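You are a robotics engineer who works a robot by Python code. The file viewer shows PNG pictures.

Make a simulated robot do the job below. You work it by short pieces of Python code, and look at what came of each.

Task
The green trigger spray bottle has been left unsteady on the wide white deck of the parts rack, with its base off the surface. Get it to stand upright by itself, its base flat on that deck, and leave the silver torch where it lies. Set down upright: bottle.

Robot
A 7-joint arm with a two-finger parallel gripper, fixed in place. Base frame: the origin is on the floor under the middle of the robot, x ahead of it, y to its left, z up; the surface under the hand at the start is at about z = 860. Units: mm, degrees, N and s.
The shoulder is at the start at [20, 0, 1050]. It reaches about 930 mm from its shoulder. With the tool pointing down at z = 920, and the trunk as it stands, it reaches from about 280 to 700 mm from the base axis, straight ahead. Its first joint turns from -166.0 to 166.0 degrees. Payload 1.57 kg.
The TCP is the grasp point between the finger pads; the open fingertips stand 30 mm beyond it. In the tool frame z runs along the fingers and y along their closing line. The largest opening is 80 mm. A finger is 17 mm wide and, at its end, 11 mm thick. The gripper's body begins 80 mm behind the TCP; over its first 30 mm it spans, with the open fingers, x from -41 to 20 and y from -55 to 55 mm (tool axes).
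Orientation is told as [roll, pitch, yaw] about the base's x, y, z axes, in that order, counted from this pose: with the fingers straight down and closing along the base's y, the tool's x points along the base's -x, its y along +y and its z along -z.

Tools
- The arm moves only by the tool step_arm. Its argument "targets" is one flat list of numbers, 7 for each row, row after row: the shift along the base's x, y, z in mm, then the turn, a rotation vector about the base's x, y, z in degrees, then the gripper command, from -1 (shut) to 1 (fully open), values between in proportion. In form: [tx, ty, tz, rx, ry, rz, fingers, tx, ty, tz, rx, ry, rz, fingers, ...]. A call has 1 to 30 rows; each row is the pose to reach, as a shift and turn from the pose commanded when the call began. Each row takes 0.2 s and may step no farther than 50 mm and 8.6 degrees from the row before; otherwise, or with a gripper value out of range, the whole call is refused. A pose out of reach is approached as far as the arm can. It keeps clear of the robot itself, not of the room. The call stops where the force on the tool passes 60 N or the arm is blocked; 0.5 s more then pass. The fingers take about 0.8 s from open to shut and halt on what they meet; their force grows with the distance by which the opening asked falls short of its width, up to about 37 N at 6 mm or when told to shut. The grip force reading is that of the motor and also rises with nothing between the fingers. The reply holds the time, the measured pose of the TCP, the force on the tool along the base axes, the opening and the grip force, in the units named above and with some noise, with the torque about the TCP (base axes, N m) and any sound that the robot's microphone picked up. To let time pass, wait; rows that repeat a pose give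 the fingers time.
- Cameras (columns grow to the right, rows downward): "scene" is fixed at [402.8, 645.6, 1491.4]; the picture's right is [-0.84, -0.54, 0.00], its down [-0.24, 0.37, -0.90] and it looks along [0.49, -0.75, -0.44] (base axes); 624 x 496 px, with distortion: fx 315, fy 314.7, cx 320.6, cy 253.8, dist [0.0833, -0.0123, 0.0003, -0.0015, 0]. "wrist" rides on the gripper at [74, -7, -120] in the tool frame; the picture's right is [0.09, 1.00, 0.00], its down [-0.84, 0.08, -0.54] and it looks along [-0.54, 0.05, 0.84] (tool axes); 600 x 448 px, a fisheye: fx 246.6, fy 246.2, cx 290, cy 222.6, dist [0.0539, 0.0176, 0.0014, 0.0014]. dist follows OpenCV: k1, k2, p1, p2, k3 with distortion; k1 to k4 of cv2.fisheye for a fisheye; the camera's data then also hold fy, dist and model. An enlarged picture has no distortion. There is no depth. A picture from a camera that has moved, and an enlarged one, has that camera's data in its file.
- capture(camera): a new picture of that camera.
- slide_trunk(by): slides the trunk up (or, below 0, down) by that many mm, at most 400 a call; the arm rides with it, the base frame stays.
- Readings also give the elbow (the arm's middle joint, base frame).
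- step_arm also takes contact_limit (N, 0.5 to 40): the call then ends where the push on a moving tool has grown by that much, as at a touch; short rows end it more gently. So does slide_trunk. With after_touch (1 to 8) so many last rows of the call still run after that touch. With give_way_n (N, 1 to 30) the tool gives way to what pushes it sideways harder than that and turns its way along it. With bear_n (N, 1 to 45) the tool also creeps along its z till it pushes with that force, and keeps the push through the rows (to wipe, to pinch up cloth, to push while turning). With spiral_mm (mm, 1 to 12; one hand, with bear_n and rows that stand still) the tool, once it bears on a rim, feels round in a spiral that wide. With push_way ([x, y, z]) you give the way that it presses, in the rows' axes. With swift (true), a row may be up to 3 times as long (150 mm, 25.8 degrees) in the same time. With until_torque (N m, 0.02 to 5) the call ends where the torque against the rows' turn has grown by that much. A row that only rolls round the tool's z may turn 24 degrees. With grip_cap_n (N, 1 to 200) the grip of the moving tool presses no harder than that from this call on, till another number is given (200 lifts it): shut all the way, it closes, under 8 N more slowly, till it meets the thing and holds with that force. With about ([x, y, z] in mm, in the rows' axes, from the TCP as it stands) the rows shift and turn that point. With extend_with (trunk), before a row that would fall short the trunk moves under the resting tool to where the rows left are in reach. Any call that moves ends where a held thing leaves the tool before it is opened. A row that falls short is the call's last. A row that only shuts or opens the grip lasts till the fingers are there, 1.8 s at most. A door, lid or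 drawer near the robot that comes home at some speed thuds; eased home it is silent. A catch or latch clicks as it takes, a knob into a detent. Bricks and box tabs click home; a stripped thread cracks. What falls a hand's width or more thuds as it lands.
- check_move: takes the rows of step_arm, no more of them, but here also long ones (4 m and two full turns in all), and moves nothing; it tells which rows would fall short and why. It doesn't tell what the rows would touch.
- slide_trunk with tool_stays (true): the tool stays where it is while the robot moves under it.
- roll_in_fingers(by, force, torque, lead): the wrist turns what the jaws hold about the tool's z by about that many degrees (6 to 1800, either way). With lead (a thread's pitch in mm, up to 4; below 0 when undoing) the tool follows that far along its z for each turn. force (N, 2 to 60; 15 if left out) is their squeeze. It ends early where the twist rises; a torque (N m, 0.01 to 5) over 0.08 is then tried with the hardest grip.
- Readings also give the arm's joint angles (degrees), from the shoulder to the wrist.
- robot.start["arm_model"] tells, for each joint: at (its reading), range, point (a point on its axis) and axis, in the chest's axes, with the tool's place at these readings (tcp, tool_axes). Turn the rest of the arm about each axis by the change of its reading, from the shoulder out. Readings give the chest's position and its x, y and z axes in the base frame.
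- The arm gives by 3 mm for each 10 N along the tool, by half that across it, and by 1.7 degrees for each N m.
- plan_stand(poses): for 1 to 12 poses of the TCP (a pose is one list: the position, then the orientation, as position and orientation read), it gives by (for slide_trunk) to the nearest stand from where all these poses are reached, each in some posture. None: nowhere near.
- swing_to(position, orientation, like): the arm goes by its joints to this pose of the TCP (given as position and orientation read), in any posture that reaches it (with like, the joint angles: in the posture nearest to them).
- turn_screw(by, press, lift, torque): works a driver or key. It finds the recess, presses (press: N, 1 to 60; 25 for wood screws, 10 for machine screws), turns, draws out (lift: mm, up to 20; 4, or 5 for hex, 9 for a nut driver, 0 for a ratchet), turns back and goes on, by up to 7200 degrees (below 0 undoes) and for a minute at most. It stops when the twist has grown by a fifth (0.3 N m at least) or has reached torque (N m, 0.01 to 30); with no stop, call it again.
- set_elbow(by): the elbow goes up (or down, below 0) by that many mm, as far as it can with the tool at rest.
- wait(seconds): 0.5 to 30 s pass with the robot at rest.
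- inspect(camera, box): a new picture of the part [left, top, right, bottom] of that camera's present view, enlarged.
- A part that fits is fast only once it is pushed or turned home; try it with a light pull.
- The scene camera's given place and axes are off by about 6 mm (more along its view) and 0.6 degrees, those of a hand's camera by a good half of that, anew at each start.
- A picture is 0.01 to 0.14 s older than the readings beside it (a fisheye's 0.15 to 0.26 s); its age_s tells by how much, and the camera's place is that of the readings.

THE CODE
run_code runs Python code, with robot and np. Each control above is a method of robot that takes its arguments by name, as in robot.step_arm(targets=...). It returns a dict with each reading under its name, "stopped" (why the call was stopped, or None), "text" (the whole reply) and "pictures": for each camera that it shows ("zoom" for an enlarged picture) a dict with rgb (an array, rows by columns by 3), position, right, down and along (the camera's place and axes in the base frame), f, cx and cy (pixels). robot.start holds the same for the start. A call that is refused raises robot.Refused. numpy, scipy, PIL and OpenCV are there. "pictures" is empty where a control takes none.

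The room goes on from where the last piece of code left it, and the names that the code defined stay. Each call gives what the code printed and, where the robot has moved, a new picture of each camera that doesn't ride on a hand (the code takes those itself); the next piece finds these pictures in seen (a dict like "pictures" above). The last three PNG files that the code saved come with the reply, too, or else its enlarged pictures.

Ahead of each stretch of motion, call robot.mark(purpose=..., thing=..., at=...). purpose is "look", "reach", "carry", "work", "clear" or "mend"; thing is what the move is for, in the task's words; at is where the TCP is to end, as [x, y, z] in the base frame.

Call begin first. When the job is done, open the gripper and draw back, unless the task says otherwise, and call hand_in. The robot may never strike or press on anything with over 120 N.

Request:
begin()

```text
The code runs in /workdir/runs/start0.
t: 0.0
position: [507.6, -128.7, 1224.1]
orientation: [0.0, 0.0, 0.0]
contact_force: [-0.2, -0.1, 1.0]
ft_torque: [-0.01, -0.01, 0.03]
grip_width: 80.1
finger_force: 0.1
joint angles: [11.7, 23.2, -5.2, 58.6, 2.1, 98.2, -16.2]
elbow: [191.9, -38.6, 1366.7]
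trunk travel left (down, up): [-230.0, 250.0]
chest position: [-0.0, 0.9, 1050.7]
chest axes: [[1.0, -0.0004, 0.0], [0.0004, 1.0, 0.0], [0.0, 0.0, 1.0]]
at 0 s; pictures: scene
```

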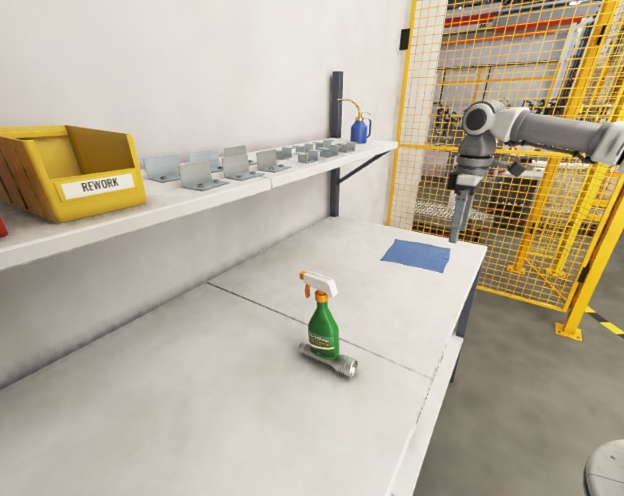

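```python
from PIL import Image
print(robot.start.keys())
print(robot.start['arm_model'])
r=robot.inspect(camera='scene',box=[270,260,390,390])
z=r['pictures']['zoom']; print({k:v for k,v in z.items() if k!='rgb'}, z['rgb'].shape)
Image.fromarray(z['rgb']).save('z0.png'); Z0=z
r=robot.capture(camera='wrist'); w=r['pictures']['wrist']; W0=w
print({k:v for k,v in w.items() if k!='rgb'})
Image.fromarray(w['rgb']).resize((1200,896),Image.LANCZOS).save('w0.png')
```

```text
dict_keys(['stopped', 'text', 't', 'position', 'orientation', 'contact_force', 'ft_torque', 'grip_width', 'finger_force', 'joint angles', 'elbow', 'trunk travel left (down, up)', 'chest position', 'chest axes', 'pictures', 'arm_model'])
{'at': [11.72, 23.25, -5.23, 58.59, 2.09, 98.24, -16.21], 'range': [[-164.0, 164.0], [-84.0, 118.0], [-147.0, 147.0], [2.0, 147.0], [-164.0, 164.0], [-115.0, 115.0], [-172.0, 172.0]], 'point': [[20.0, 0.0, -140.0], [20.0, 0.0, 0.0], [61.7, -8.7, 99.2], [189.1, -38.3, 317.3], [288.2, -65.8, 366.7], [507.9, -129.7, 399.9], [507.9, -129.7, 329.9]], 'axis': [[0.0, 0.0, -1.0], [0.2031, 0.9792, 0.0], [0.3865, -0.0802, 0.9188], [0.2842, 0.9581, -0.036], [0.9503, -0.2765, 0.1434], [0.2794, 0.9602, 0.0001], [0.0, 0.0001, -1.0]], 'slides': [False, False, False, False, False, False, False], 'tcp': [507.9, -129.7, 174.9], 'tool_axes': [[-1.0, 0.0002, 0.0], [0.0002, 1.0, 0.0001], [0.0, 0.0001, -1.0]]}
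{'position': array([ 402.8,  645.6, 1491.4]), 'right': array([-0.8398, -0.5429,  0.    ]), 'down': array([-0.2398,  0.3709, -0.8972]), 'along': array([ 0.487 , -0.7535, -0.4417]), 'f': 1220.8, 'cx': 275.7, 'cy': -24.1, 'age_s': 0.023} (497, 624, 3)
{'position': array([ 434.6, -137.5, 1344.9]), 'right': array([-9.070e-02,  9.959e-01, -5.000e-04]), 'down': array([0.8371, 0.0766, 0.5416]), 'along': array([ 0.5395,  0.0486, -0.8407]), 'f': 246.6, 'cx': 290.0, 'cy': 222.6, 'fy': 246.2, 'dist': array([0.0539, 0.0176, 0.0014, 0.0014]), 'model': 'fisheye', 'age_s': 0.236}
at 0 s; pictures: z0.png, w0.png
```

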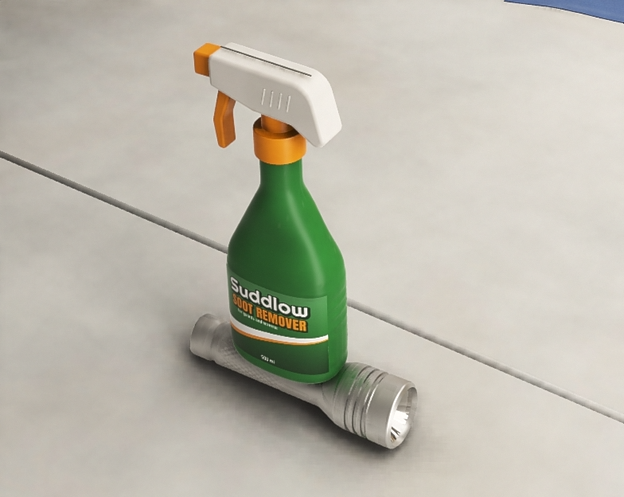

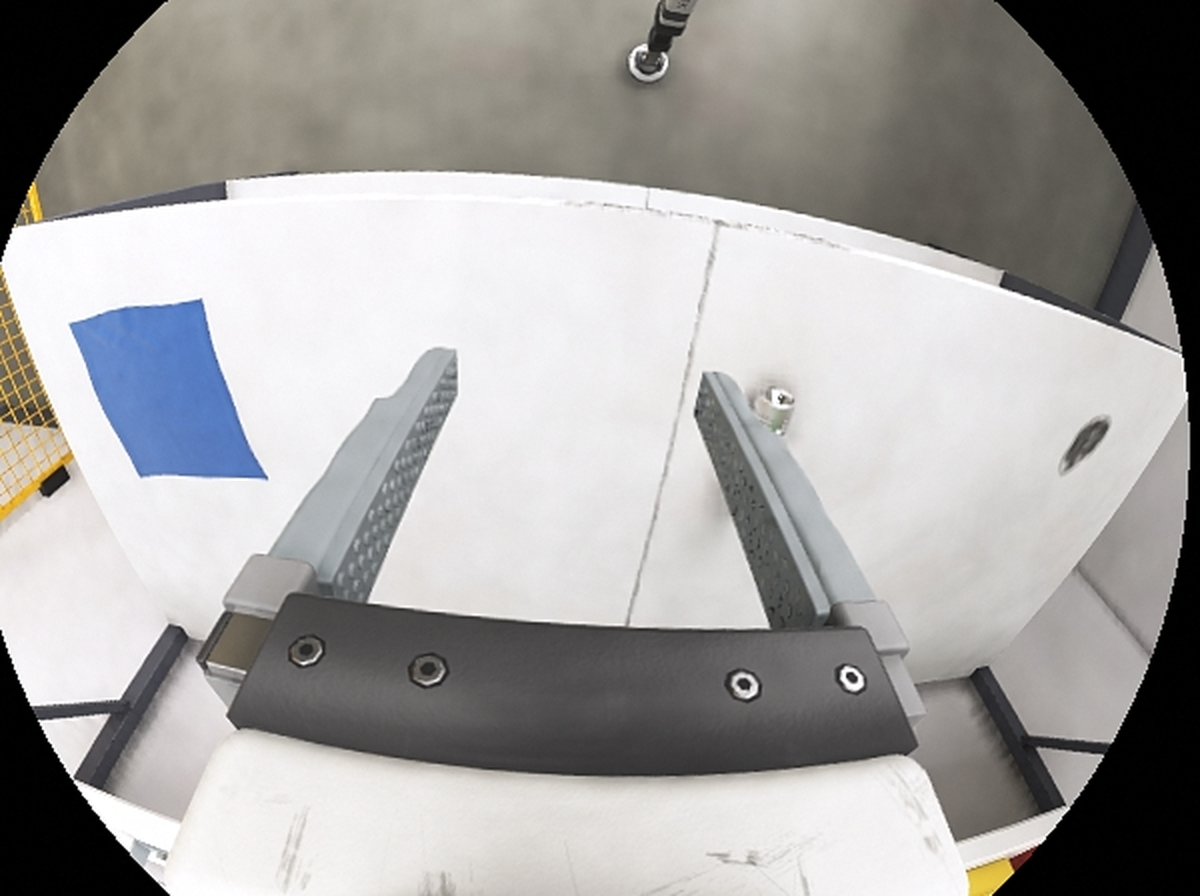

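```python
import cv2
def ray(p,u,v):
    if 'dist' in p and p.get('dist') is not None:
        K=np.array([[p['f'],0,p['cx']],[0,p.get('fy',p['f']),p['cy']],[0,0,1.]])
        pt=np.array([[[u,v]]],float)
        if p.get('model')=='fisheye': x,y=cv2.fisheye.undistortPoints(pt,K,np.array(p['dist'],float))[0,0]
        else: x,y=cv2.undistortPoints(pt,K,np.array(p['dist'],float))[0,0]
    else: x,y=(u-p['cx'])/p['f'],(v-p['cy'])/p['f']
    d=x*np.array(p['right'])+y*np.array(p['down'])+np.array(p['along'])
    return np.array(p['position'],float),d/np.linalg.norm(d)
def onz(p,u,v,z):
    o,d=ray(p,u,v); return o+d*(z-o[2])/d[2]
def proj(p,P):
    P=np.atleast_2d(np.array(P,float))-p['position']
    c=np.stack([P@p['right'],P@p['down'],P@p['along']],1)
    if 'dist' in p and p.get('dist') is not None:
        K=np.array([[p['f'],0,p['cx']],[0,p.get('fy',p['f']),p['cy']],[0,0,1.]])
        if p.get('model')=='fisheye': return cv2.fisheye.projectPoints(c[None],np.zeros(3),np.zeros(3),K,np.array(p['dist'],float))[0][0]
        return cv2.projectPoints(c,np.zeros(3),np.zeros(3),K,np.array(p['dist'],float))[0][:,0]
    return np.stack([p['cx']+p['f']*c[:,0]/c[:,2],p['cy']+p['f']*c[:,1]/c[:,2]],1)
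def tri(*obs):
    A=np.zeros((3,3));b=np.zeros(3);L=[]
    for p,u,v in obs:
        o,d=ray(p,u,v);M=np.eye(3)-np.outer(d,d);A+=M;b+=M@o;L.append((o,M))
    X=np.linalg.solve(A,b); return X.round(1),[round(float(np.linalg.norm(M@(X-o))),1) for o,M in L]
print('torch head',onz(Z0,402,415,882),'tail',onz(Z0,200,336,876))
print(tri((Z0,402,415),(W0,779/2,399/2)))
for zz in (860,890): print('base',onz(Z0,285,372,zz))
for zz in (1020,1040,1060,1080,1100): print('collar',onz(Z0,279,140,zz),'top',onz(Z0,268,60,zz))
S0=robot.capture(camera='scene')['pictures']['scene']
print('seam end',tri((S0,432,378),(W0,718/2,222/2)))
print('cloth',tri((S0,443,273),(W0,202/2,299/2)),tri((S0,381,260),(W0,267/2,479/2)))
Z1=robot.inspect(camera='scene',box=[290,325,370,388])['pictures']['zoom']
Z2=robot.inspect(camera='scene',box=[282,262,362,325])['pictures']['zoom']
Z3=robot.inspect(camera='wrist',box=[330,170,480,330])['pictures']['zoom']
for n,z in (('z1',Z1),('z2',Z2),('z3',Z3)): Image.fromarray(z['rgb']).resize((z['rgb'].shape[1]*2,z['rgb'].shape[0]*2),Image.LANCZOS).save(n+'.png')
```

```text
torch head [653.01946791 106.47194202 882.        ] tail [810.83843257 113.76655767 876.        ]
(array([653.6, 103.9, 878.8]), [0.7, 0.7])
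base [749.8583538   96.49438699 860.        ]
base [733.36840984 122.58429575 890.        ]
collar [ 782.14548513   54.47710525 1020.        ] top [ 848.23810862  -32.72355216 1020.        ]
collar [ 766.05106489   79.5565662  1040.        ] top [ 829.33958895   -3.94444516 1040.        ]
collar [ 749.95664465  104.63602716 1060.        ] top [ 810.44106928   24.83466185 1060.        ]
collar [ 733.8622244   129.71548812 1080.        ] top [ 791.54254961   53.61376886 1080.        ]
collar [ 717.76780416  154.79494907 1100.        ] top [ 772.64402994   82.39287587 1100.        ]
seam end (array([482.4,   1.4, 854.9]), [3.5, 3.5])
cloth (array([ 594.1, -582.2,  842.4]), [4.4, 4.4]) (array([ 854.5, -549.8,  845. ]), [0.8, 0.8])
at 0 s; pictures: z1.png, z2.png, z3.png
```

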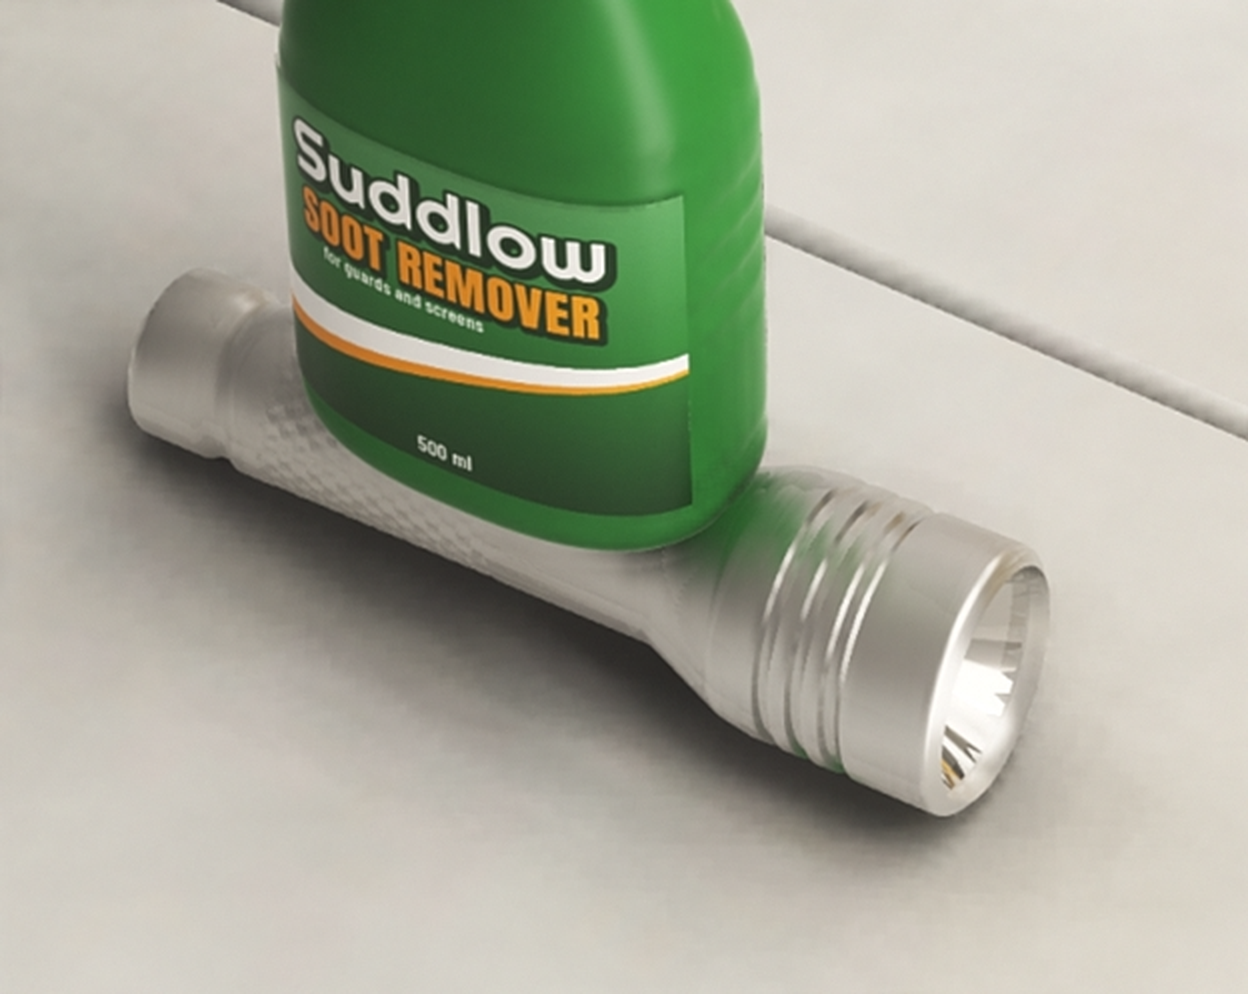

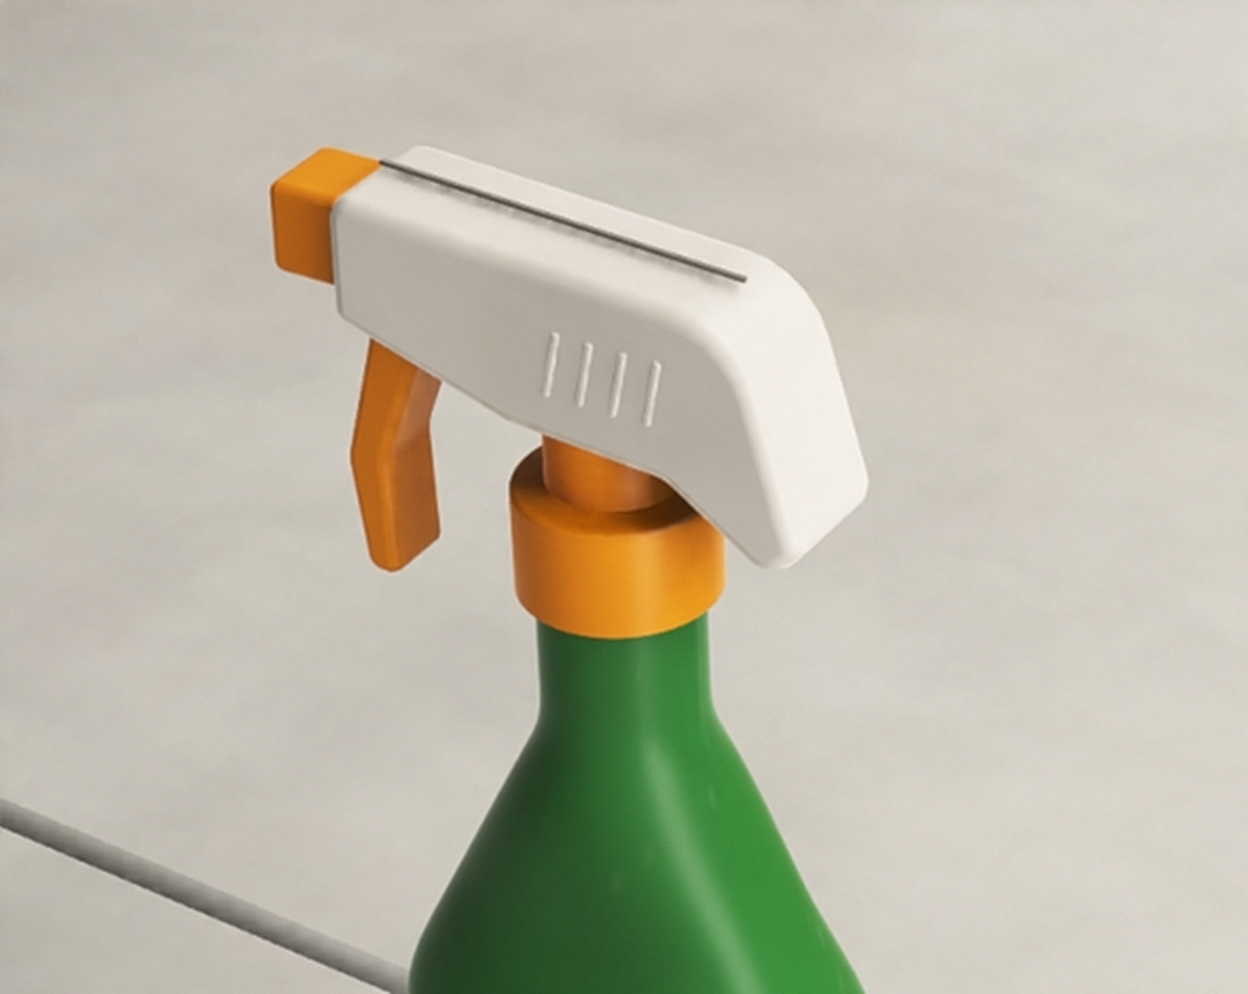

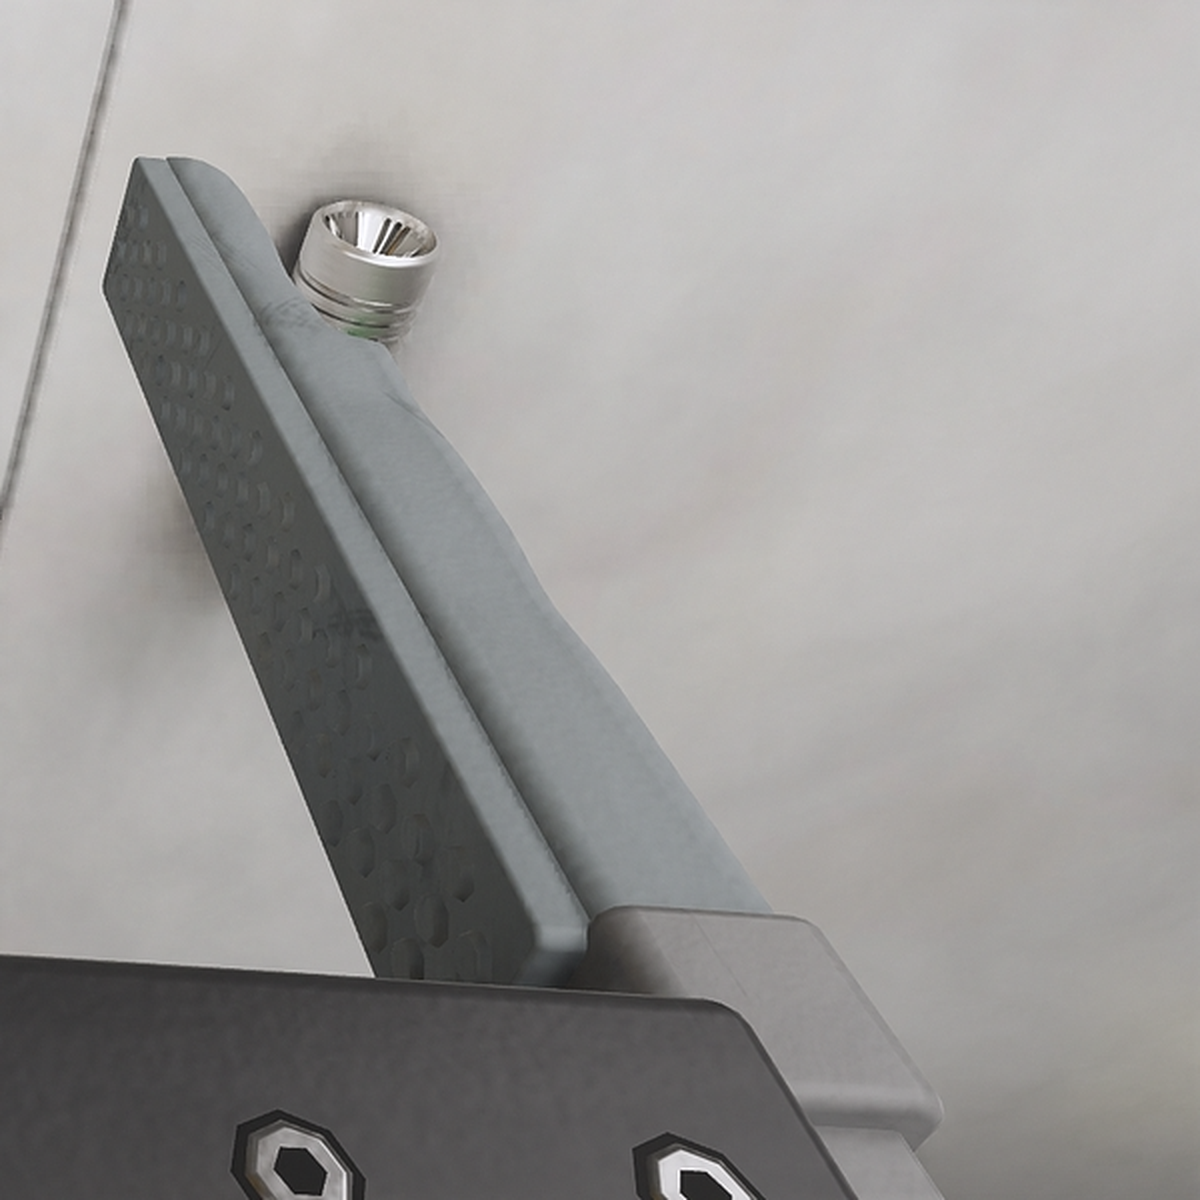

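```python
from scipy.spatial.transform import Rotation as Rot
def ony(p,u,v,y):
    o,d=ray(p,u,v); return (o+d*(y-o[1])/d[1]).round(1)
print('ridge z',onz(Z2,190,81,1117),onz(Z2,373,139.5,1117))
print('ridge y',ony(Z2,190,81,106),ony(Z2,373,139.5,106))
print('tail',ony(Z2,824/2,530/2,106),'collar',ony(Z2,617/2,540/2,106),'neck base',ony(Z2,626/2,705/2,106))
print('body mid',ony(Z1,521/2,100/2,106),ony(Z1,533/2,400/2,106))
print('shelf edge',ony(S0,271,180,0),ony(S0,271,190,0),'back',onz(S0,208,283,860))
def path(p0,o0,pts,o1,n,g0=1,g1=None):
    # smooth (Bezier) path through control points, eased
    from math import comb
    P=np.array([p0]+list(pts),float);k=len(P)-1
    rv=(Rot.from_euler('xyz',o1,degrees=True)*Rot.from_euler('xyz',o0,degrees=True).inv()).as_rotvec(degrees=True)
    g1=g0 if g1 is None else g1
    rows=[]
    for i in range(1,n+1):
        t=i/n;s=0.35*t+0.65*(3*t*t-2*t**3)
        q=sum(comb(k,j)*s**j*(1-s)**(k-j)*P[j] for j in range(k+1))
        rows+=list(q-P[0])+list(rv*s)+[g0+(g1-g0)*s]
    return [float(x) for x in rows]
PITCH=-65
tz=np.array([np.sin(np.radians(65)),0,-np.cos(np.radians(65))])
G=np.array([738,106,962.]);PRE=G-125*tz;print(PRE)
p0=np.array(robot.start['position'])
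rows=path(p0,[0,0,0],[[540,95,1080],PRE],[0,PITCH,0],14)
print(robot.check_move(targets=rows)['text'])
print(robot.check_move(targets=rows+list(G-p0)+[0,PITCH,0,1]+list(G+[0,110,-30]-p0)+[0,PITCH,0,1])['text'])
```

```text
ridge z [ 790.51057077  108.69526391 1117.        ] [ 724.89504072  107.99033112 1117.        ]
ridge y [ 792.5  106.  1115.1] [ 726.1  106.  1115.6]
tail [ 711.8  106.  1076.4] collar [ 748.7  106.  1061.2] neck base [ 747.   106.  1030.7]
body mid [742.9 106.  959.3] [740.2 106.  896.4]
shelf edge [ 979.2    0.  1292.4] [ 981.9    0.  1264.9] back [1320.50402923    9.47758765  860.        ]
[ 624.71152662  106.         1014.82728272]
every row is in reach
every row is in reach
at 0 s; pictures: scene
```

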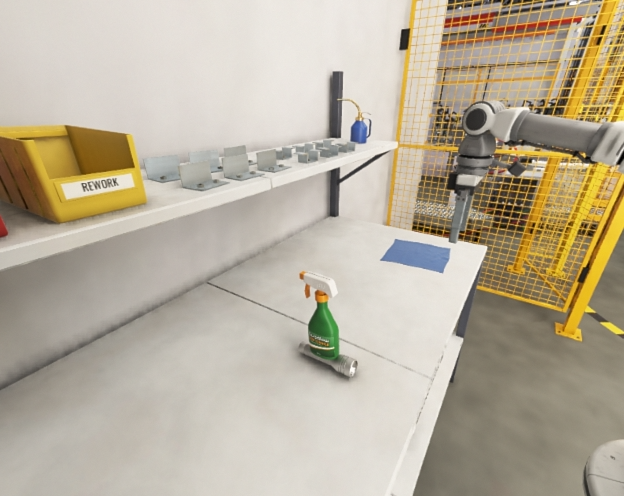

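```python
robot.mark(purpose='reach',thing='green trigger spray bottle',at=[float(x) for x in PRE])
r=robot.step_arm(targets=rows);print(r['text'])
W1=robot.capture(camera='wrist')['pictures']['wrist']
Image.fromarray(W1['rgb']).resize((1200,896),Image.LANCZOS).save('w1.png')
print(proj(W1,[[740,106,890],[743,106,960],[749,106,1061],[712,106,1076]]))
```

```text
t: 3.4
position: [624.1, 105.1, 1015.0]
orientation: [-0.1, -64.8, 0.2]
contact_force: [0.2, 0.0, 0.8]
ft_torque: [0.0, 0.03, -0.02]
grip_width: 80.1
finger_force: 0.1
joint angles: [-64.0, 43.3, -63.7, 118.1, -20.2, -27.5, 55.7]
elbow: [159.3, 216.8, 1300.8]
joints allow a turn about the tool's z of: [300.0, -310.0]
trunk travel left (down, up): [-230.0, 250.0]
chest position: [-0.0, 0.8, 1050.9]
chest axes: [[1.0, 0.0, 0.0], [0.0, 1.0, 0.0001], [0.0, -0.0001, 1.0]]
[[295.78923872  86.90908405]
 [290.03589695 150.84375267]
 [281.98932083 244.40597545]
 [281.12591998 267.99255142]]
at 3 s; pictures: scene, w1.png
```

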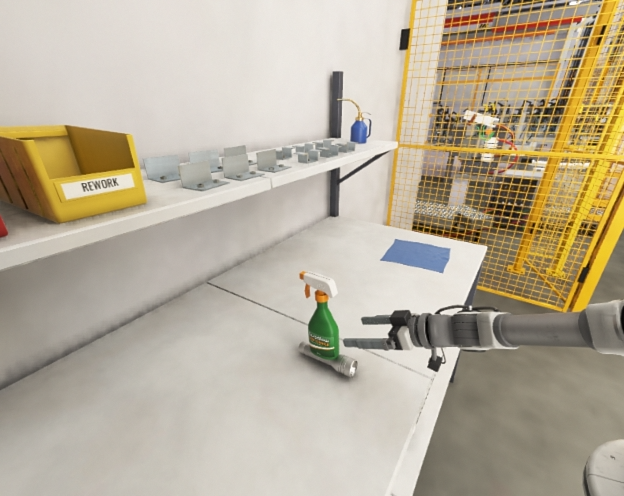

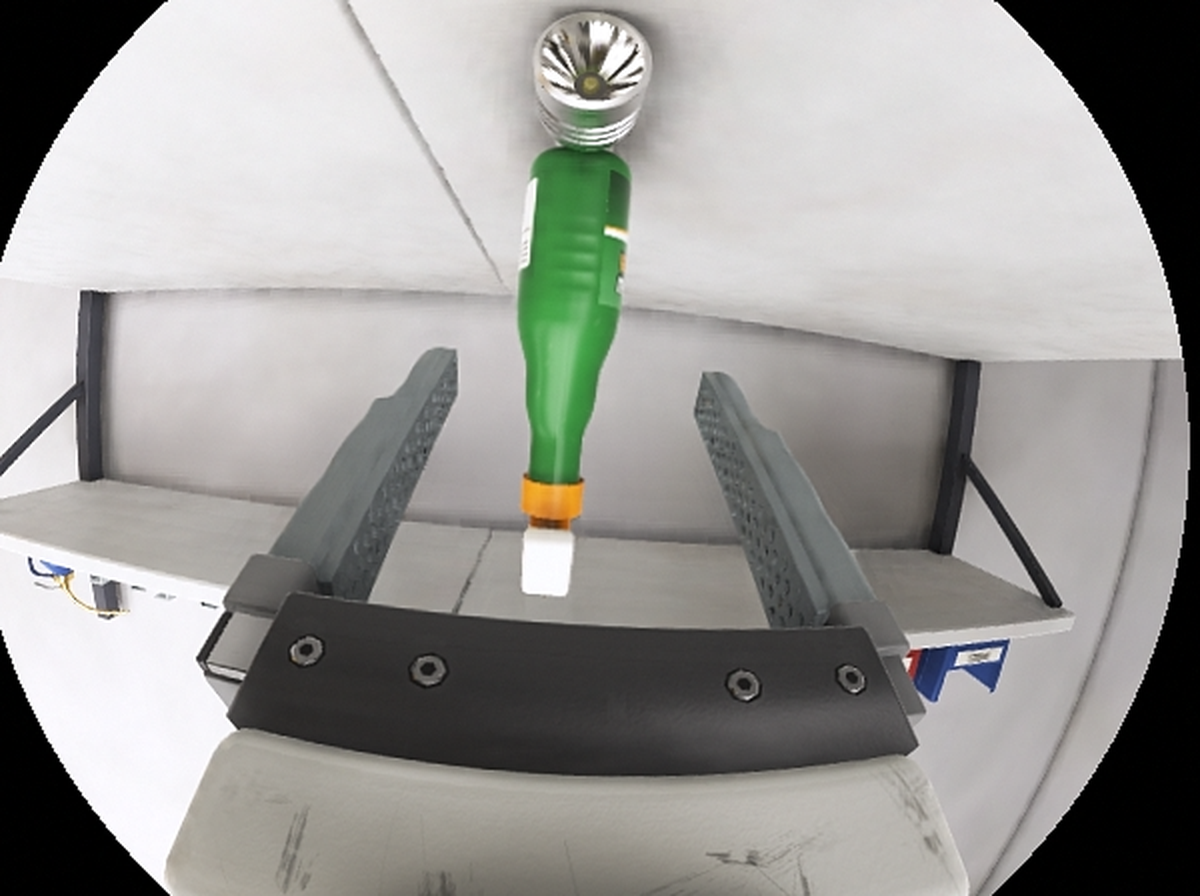

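```python
Z4=robot.inspect(camera='wrist',box=[205,0,385,180])['pictures']['zoom']
Z5=robot.inspect(camera='wrist',box=[190,135,370,315])['pictures']['zoom']
Z6=robot.inspect(camera='scene',box=[290,275,420,380])['pictures']['zoom']
for n,z in (('z4',Z4),('z5',Z5),('z6',Z6)):
    print(z['rgb'].shape,{k:v for k,v in z.items() if k!='rgb'})
    Image.fromarray(z['rgb']).resize((z['rgb'].shape[1]*2,z['rgb'].shape[0]*2),Image.LANCZOS).save(n+'.png')
```

```text
(600, 600, 3) {'position': array([ 484.4,   98.8, 1000.5]), 'right': array([-0.0409,  0.9955, -0.0851]), 'down': array([-0.1372,  0.0788,  0.9874]), 'along': array([0.9897, 0.052 , 0.1334]), 'f': 571.5, 'cx': 282.8, 'cy': 699.7, 'age_s': 0.236}
(600, 600, 3) {'position': array([ 484.4,   98.8, 1000.5]), 'right': array([-0.0409,  0.9955, -0.0851]), 'down': array([-0.1372,  0.0788,  0.9874]), 'along': array([0.9897, 0.052 , 0.1334]), 'f': 753.3, 'cx': 335.5, 'cy': 291.2, 'age_s': 0.236}
(497, 624, 3) {'position': array([ 402.8,  645.6, 1491.4]), 'right': array([-0.8398, -0.5429,  0.    ]), 'down': array([-0.2398,  0.3709, -0.8972]), 'along': array([ 0.487 , -0.7535, -0.4417]), 'f': 1509.9, 'cx': 148.6, 'cy': -100.9, 'age_s': 0.022}
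at 3 s; pictures: z4.png, z5.png, z6.png
```

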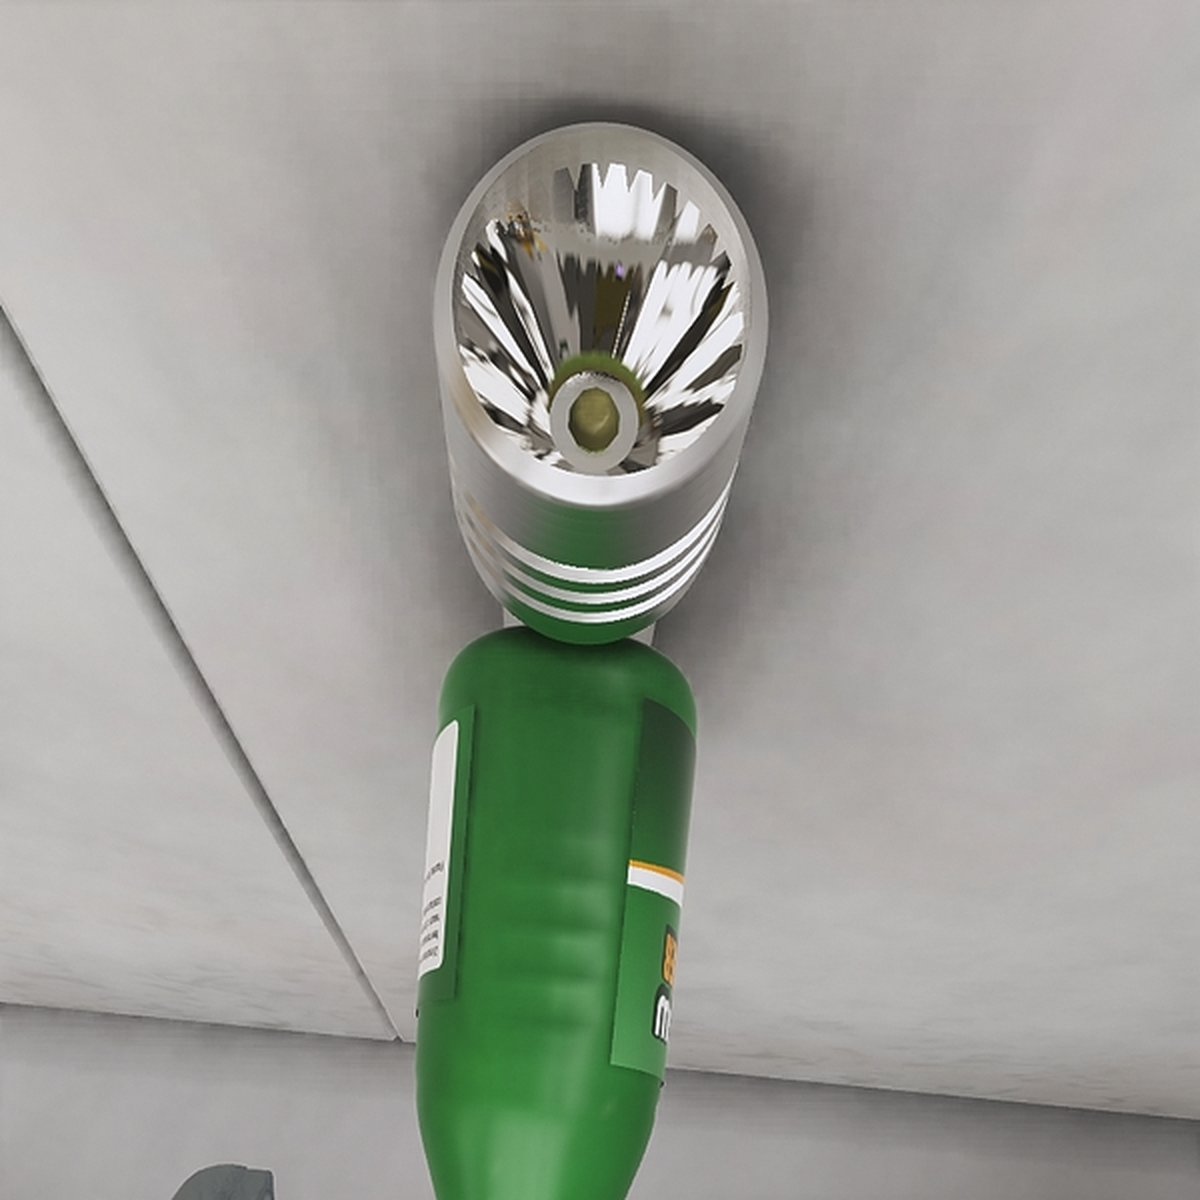

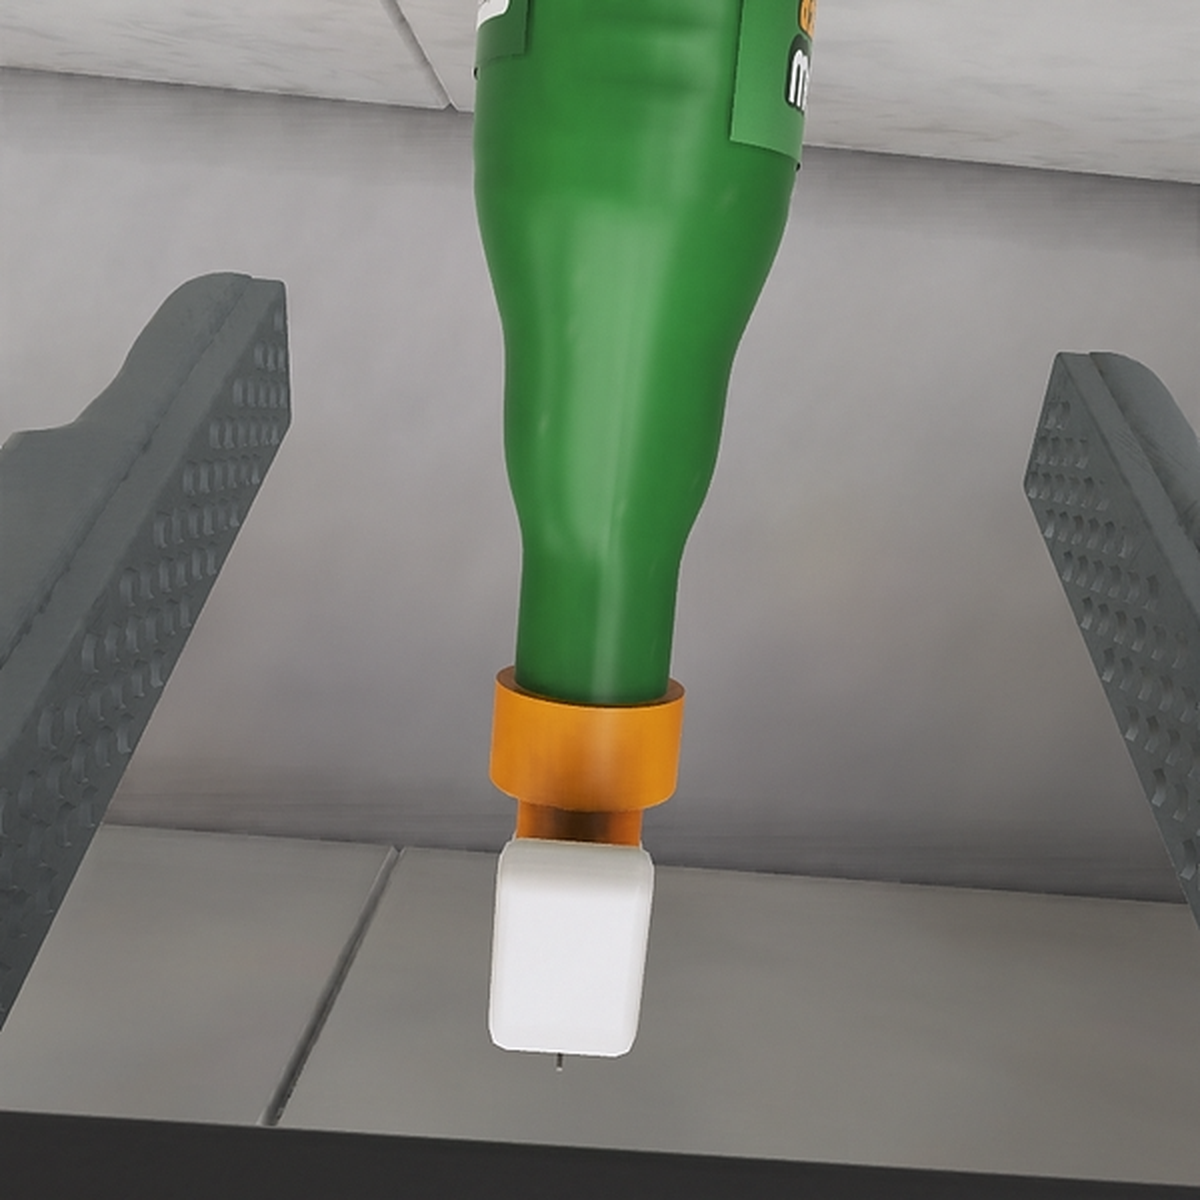

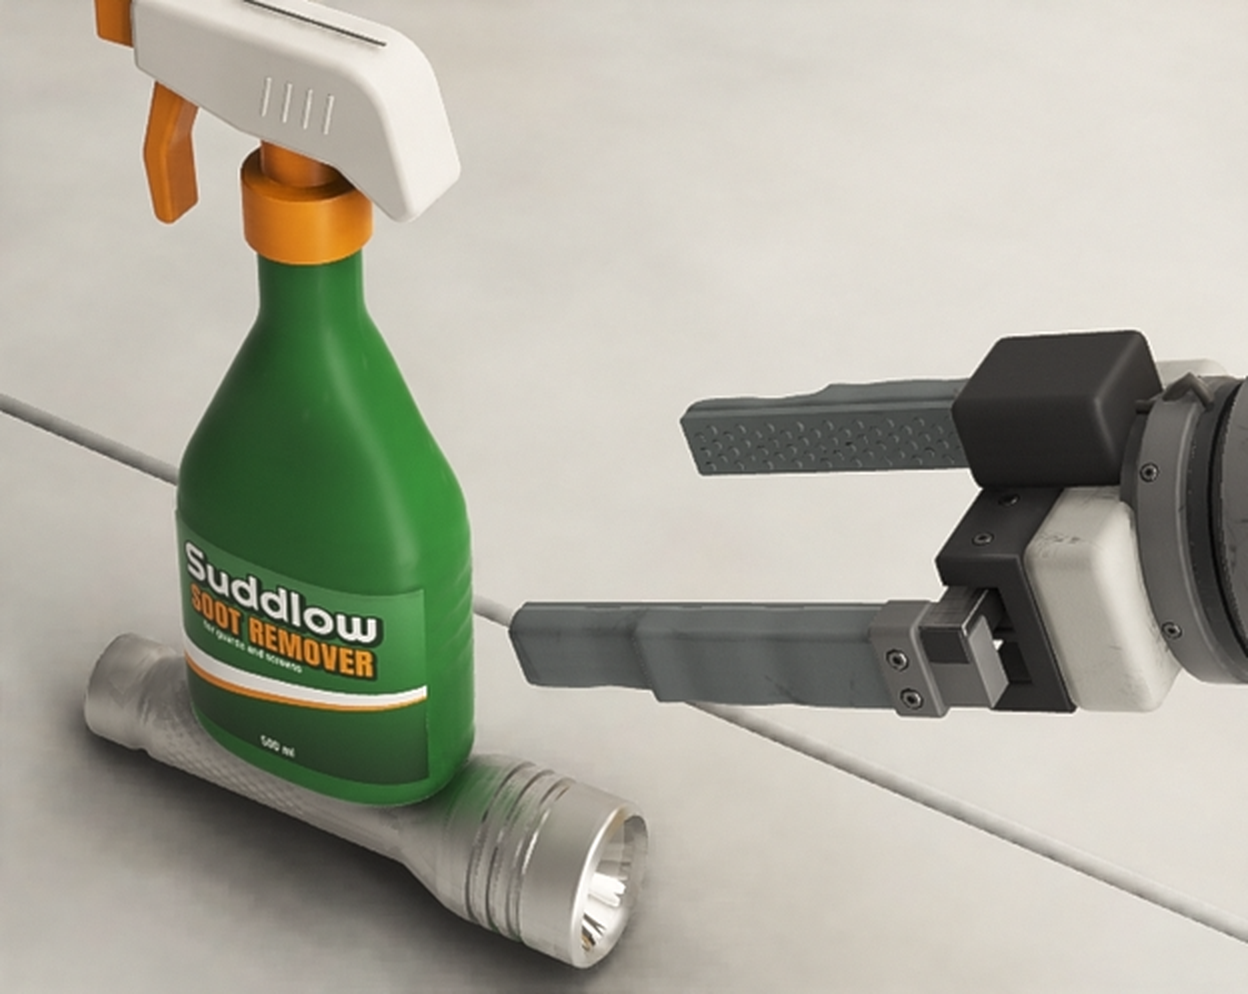

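```python
R0=np.diag([-1.,1,-1])
def toolR(o): return Rot.from_euler('xyz',o,degrees=True).as_matrix()@R0
def onx(p,u,v,x):
    o,d=ray(p,u,v); return (o+d*(x-o[0])/d[0]).round(1)
pos=np.array(r['position']);Rt=toolR(r['orientation'])
tips=[pos+Rt@np.array([sx*7.5,sy*40,30]) for sy in(-1,1) for sx in (1,-1)]
print('wrist tips pred',(proj(Z5,tips)*2).round(0).tolist(),'obs (283,282),(291,417),(1058,353),(1024,487)')
print('scene tips pred',(proj(Z6,tips)*2).round(0).tolist(),'obs (700,474),(681,420),(?),(520,604)')
print('label top corner',tri((Z1,682/2,195/2),(Z4,610/2,1063/2)))
print('label stripe',tri((Z1,688/2,373/2),(Z4,629/2,860/2)))
print('label bottom corner',tri((Z1,692/2,503/2),(Z4,645/2,698/2)))
print('ridge end',tri((Z2,373,139.5),(Z5,559/2,1069/2)))
print('torch face',tri((Z1,990/2,682/2),(Z4,602/2,312/2)))
print('collar',tri((Z2,617/2,535/2),(Z5,587/2,735/2)))
for nm,p,a,b,x in (('low',Z4,(439,715),(696,735),735),('mid',Z4,(422,900),(683,922),738),('hi',Z4,(415,1060),(662,1082),740),('neck',Z5,(519,610),(675,623),747),('collar',Z5,(492,727),(682,742),749),('head lo',Z5,(498,870),(653,882),714),('head hi',Z5,(488,1020),(638,1032),728)):
    A=onx(p,a[0]/2,a[1]/2,x);B=onx(p,b[0]/2,b[1]/2,x);print(nm,(A+B)/2,np.linalg.norm(A-B).round(1))
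print('label edges',onx(Z4,474/2,706/2,708),onx(Z4,645/2,698/2,708),onx(Z4,455/2,997/2,711),onx(Z4,615/2,1010/2,711))
print('torch bottom/top',onx(Z4,618/2,122/2,653),onx(Z4,590/2,503/2,655))
```

```text
wrist tips pred [[295.0, 298.0], [301.0, 425.0], [1038.0, 363.0], [1008.0, 483.0]] obs (283,282),(291,417),(1058,353),(1024,487)
scene tips pred [[722.0, 463.0], [702.0, 412.0], [575.0, 645.0], [553.0, 590.0]] obs (700,474),(681,420),(?),(520,604)
label top corner (array([707. , 114.5, 964.5]), [1.6, 1.6])
label stripe (array([705.4, 114.4, 928.5]), [1.5, 1.5])
label bottom corner (array([704.1, 114.5, 901.2]), [1.3, 1.3])
ridge end (array([ 726.9,  101.5, 1115.5]), [2.7, 2.7])
torch face (array([655.6, 100.6, 876. ]), [0.8, 0.8])
collar (array([ 749.4,  102.1, 1062.7]), [3.0, 3.0])
low [735.   100.65 895.3 ] 52.7
mid [738.   100.65 930.95] 55.3
hi [740.  100.4 963.7] 53.8
neck [ 747.    100.15 1043.  ] 27.5
collar [ 749.   100.1 1064.8] 34.2
head lo [ 714.     99.85 1079.25] 24.5
head hi [ 728.     99.85 1110.55] 25.5
label edges [708.   83.1 905.2] [708.  114.  900.6] [711.   83.1 955.7] [711.  113.7 955.2]
torch bottom/top [653.  100.2 856.6] [655.  100.6 900.5]
at 3 s; pictures: none, as the robot has not moved
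```

```python
G=np.array([739,100.7,955.])
rows=path(PRE,[0,-65,0],[[665,100.7,995],G],[0,-60,0.3],8)
print(robot.check_move(targets=rows)['text'])
robot.mark(purpose='reach',thing='green trigger spray bottle',at=G.tolist())
r=robot.step_arm(targets=rows);print(r['text'])
W2=robot.capture(camera='wrist')['pictures']['wrist']
Image.fromarray(W2['rgb']).resize((1200,896),Image.LANCZOS).save('w2.png')
Z7=robot.inspect(camera='scene',box=[280,262,440,390])['pictures']['zoom']
def sv(z,n): Image.fromarray(z['rgb']).resize((z['rgb'].shape[1]*2,z['rgb'].shape[0]*2),Image.LANCZOS).save(n+'.png')
sv(Z7,'z7')
```

```text
every row is in reach
t: 5.4
position: [739.0, 101.1, 954.4]
orientation: [0.2, -60.2, 0.0]
contact_force: [0.0, 0.9, -1.0]
ft_torque: [0.02, 0.0, 0.02]
grip_width: 80.1
finger_force: 0.1
joint angles: [-40.5, 53.1, -45.0, 92.4, -31.7, -18.5, 64.7]
elbow: [265.0, 178.6, 1246.0]
joints allow a turn about the tool's z of: [310.0, -320.0]
trunk travel left (down, up): [-230.0, 250.0]
chest position: [-0.0, 0.9, 1050.8]
chest axes: [[1.0, 0.0, 0.0], [0.0, 1.0, 0.0], [0.0, 0.0, 1.0]]
at 5 s; pictures: scene, w2.png, z7.png
```

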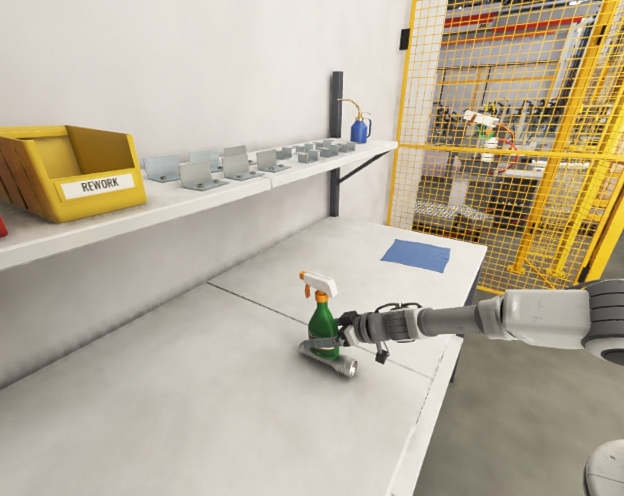

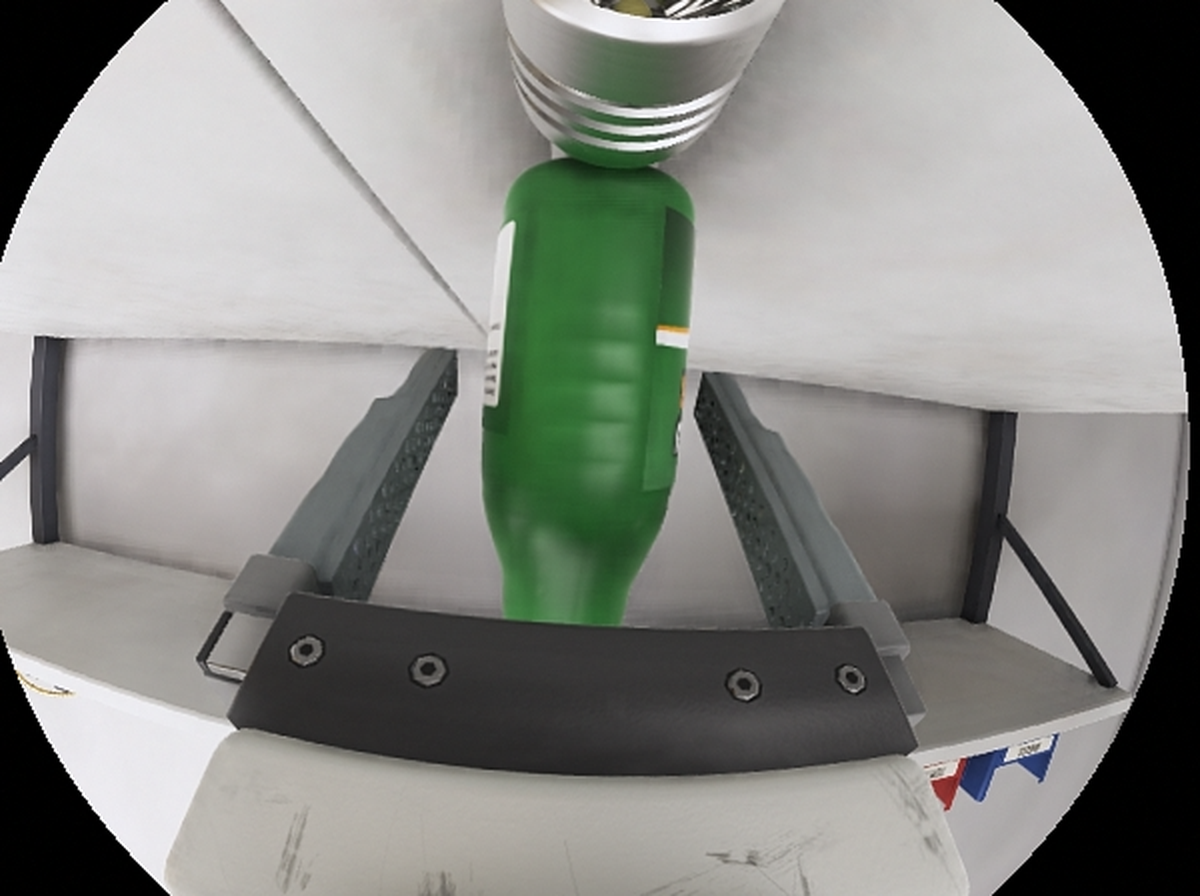

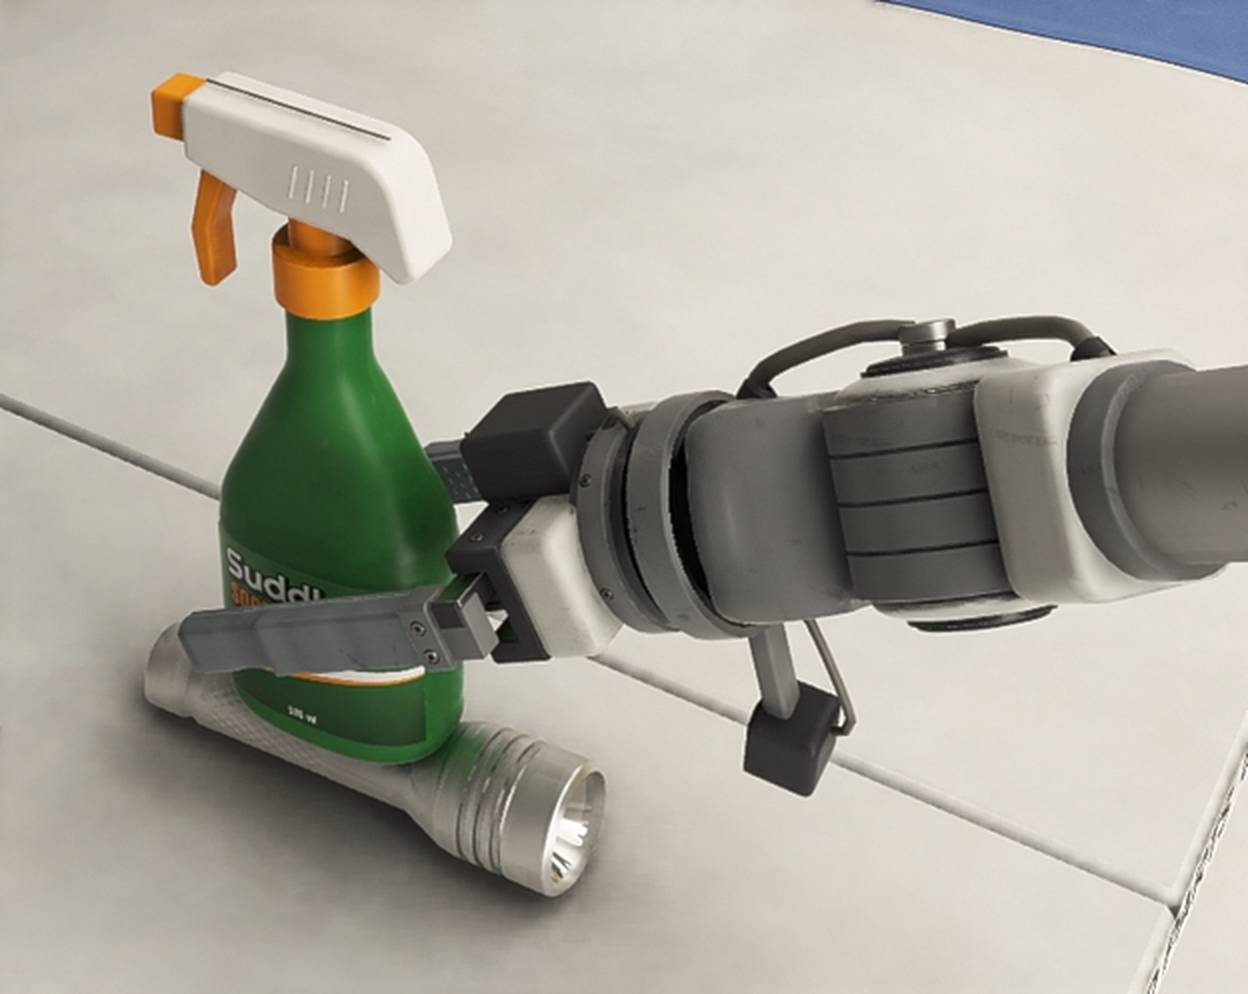

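```python
A=onx(W2,483/2,430/2,731);B=onx(W2,681/2,448/2,731);print(A,B,(A+B)/2,W2['position'])
print('label top',tri((W2,642/2,490/2),(Z4,610/2,1063/2)),'stripe',tri((W2,657/2,325/2),(Z4,629/2,860/2)),'bottom',tri((W2,666/2,207/2),(Z4,645/2,698/2)))
print('tips',onx(W2,457/2,350/2,761),onx(W2,702/2,372/2,761))
```

```text
[731.   73.5 952.8] [731.  127.6 953.6] [731.   100.55 953.2 ] [598.9  92.5 948.3]
label top (array([716.3, 114.5, 964.1]), [0.5, 0.5]) stripe (array([721. , 115.4, 923.6]), [1.3, 1.3]) bottom (array([701.4, 113.2, 901.5]), [1.9, 1.9])
tips [761.   58.3 928. ] [761.  140.8 928.5]
at 5 s; pictures: none, as the robot has not moved
```

```python
r=robot.step_arm(targets=[0,0,0,0,0,0,-1],grip_cap_n=28);print(r['text'])
W3=robot.capture(camera='wrist')['pictures']['wrist'];sv(W3,'w3')
Z8=robot.inspect(camera='scene',box=[280,262,440,390])['pictures']['zoom'];sv(Z8,'z8')
```

```text
t: 6.9
position: [738.8, 100.9, 954.3]
orientation: [0.3, -60.2, 0.0]
contact_force: [2.1, 0.4, 1.0]
mean force: [0.13, 0.13, -0.33]
ft_torque: [0.07, 0.08, -0.03]
grip_width: 50.3
finger_force: 25.7
joint angles: [-40.5, 53.0, -45.0, 92.5, -31.6, -18.6, 64.7]
elbow: [262.9, 177.8, 1246.0]
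joints allow a turn about the tool's z of: [310.0, -320.0]
trunk travel left (down, up): [-230.0, 250.0]
chest position: [0.1, 0.9, 1050.8]
chest axes: [[1.0, 0.0, -0.0002], [0.0, 1.0, 0.0], [0.0002, 0.0, 1.0]]
at 7 s; pictures: scene, w3.png, z8.png
```

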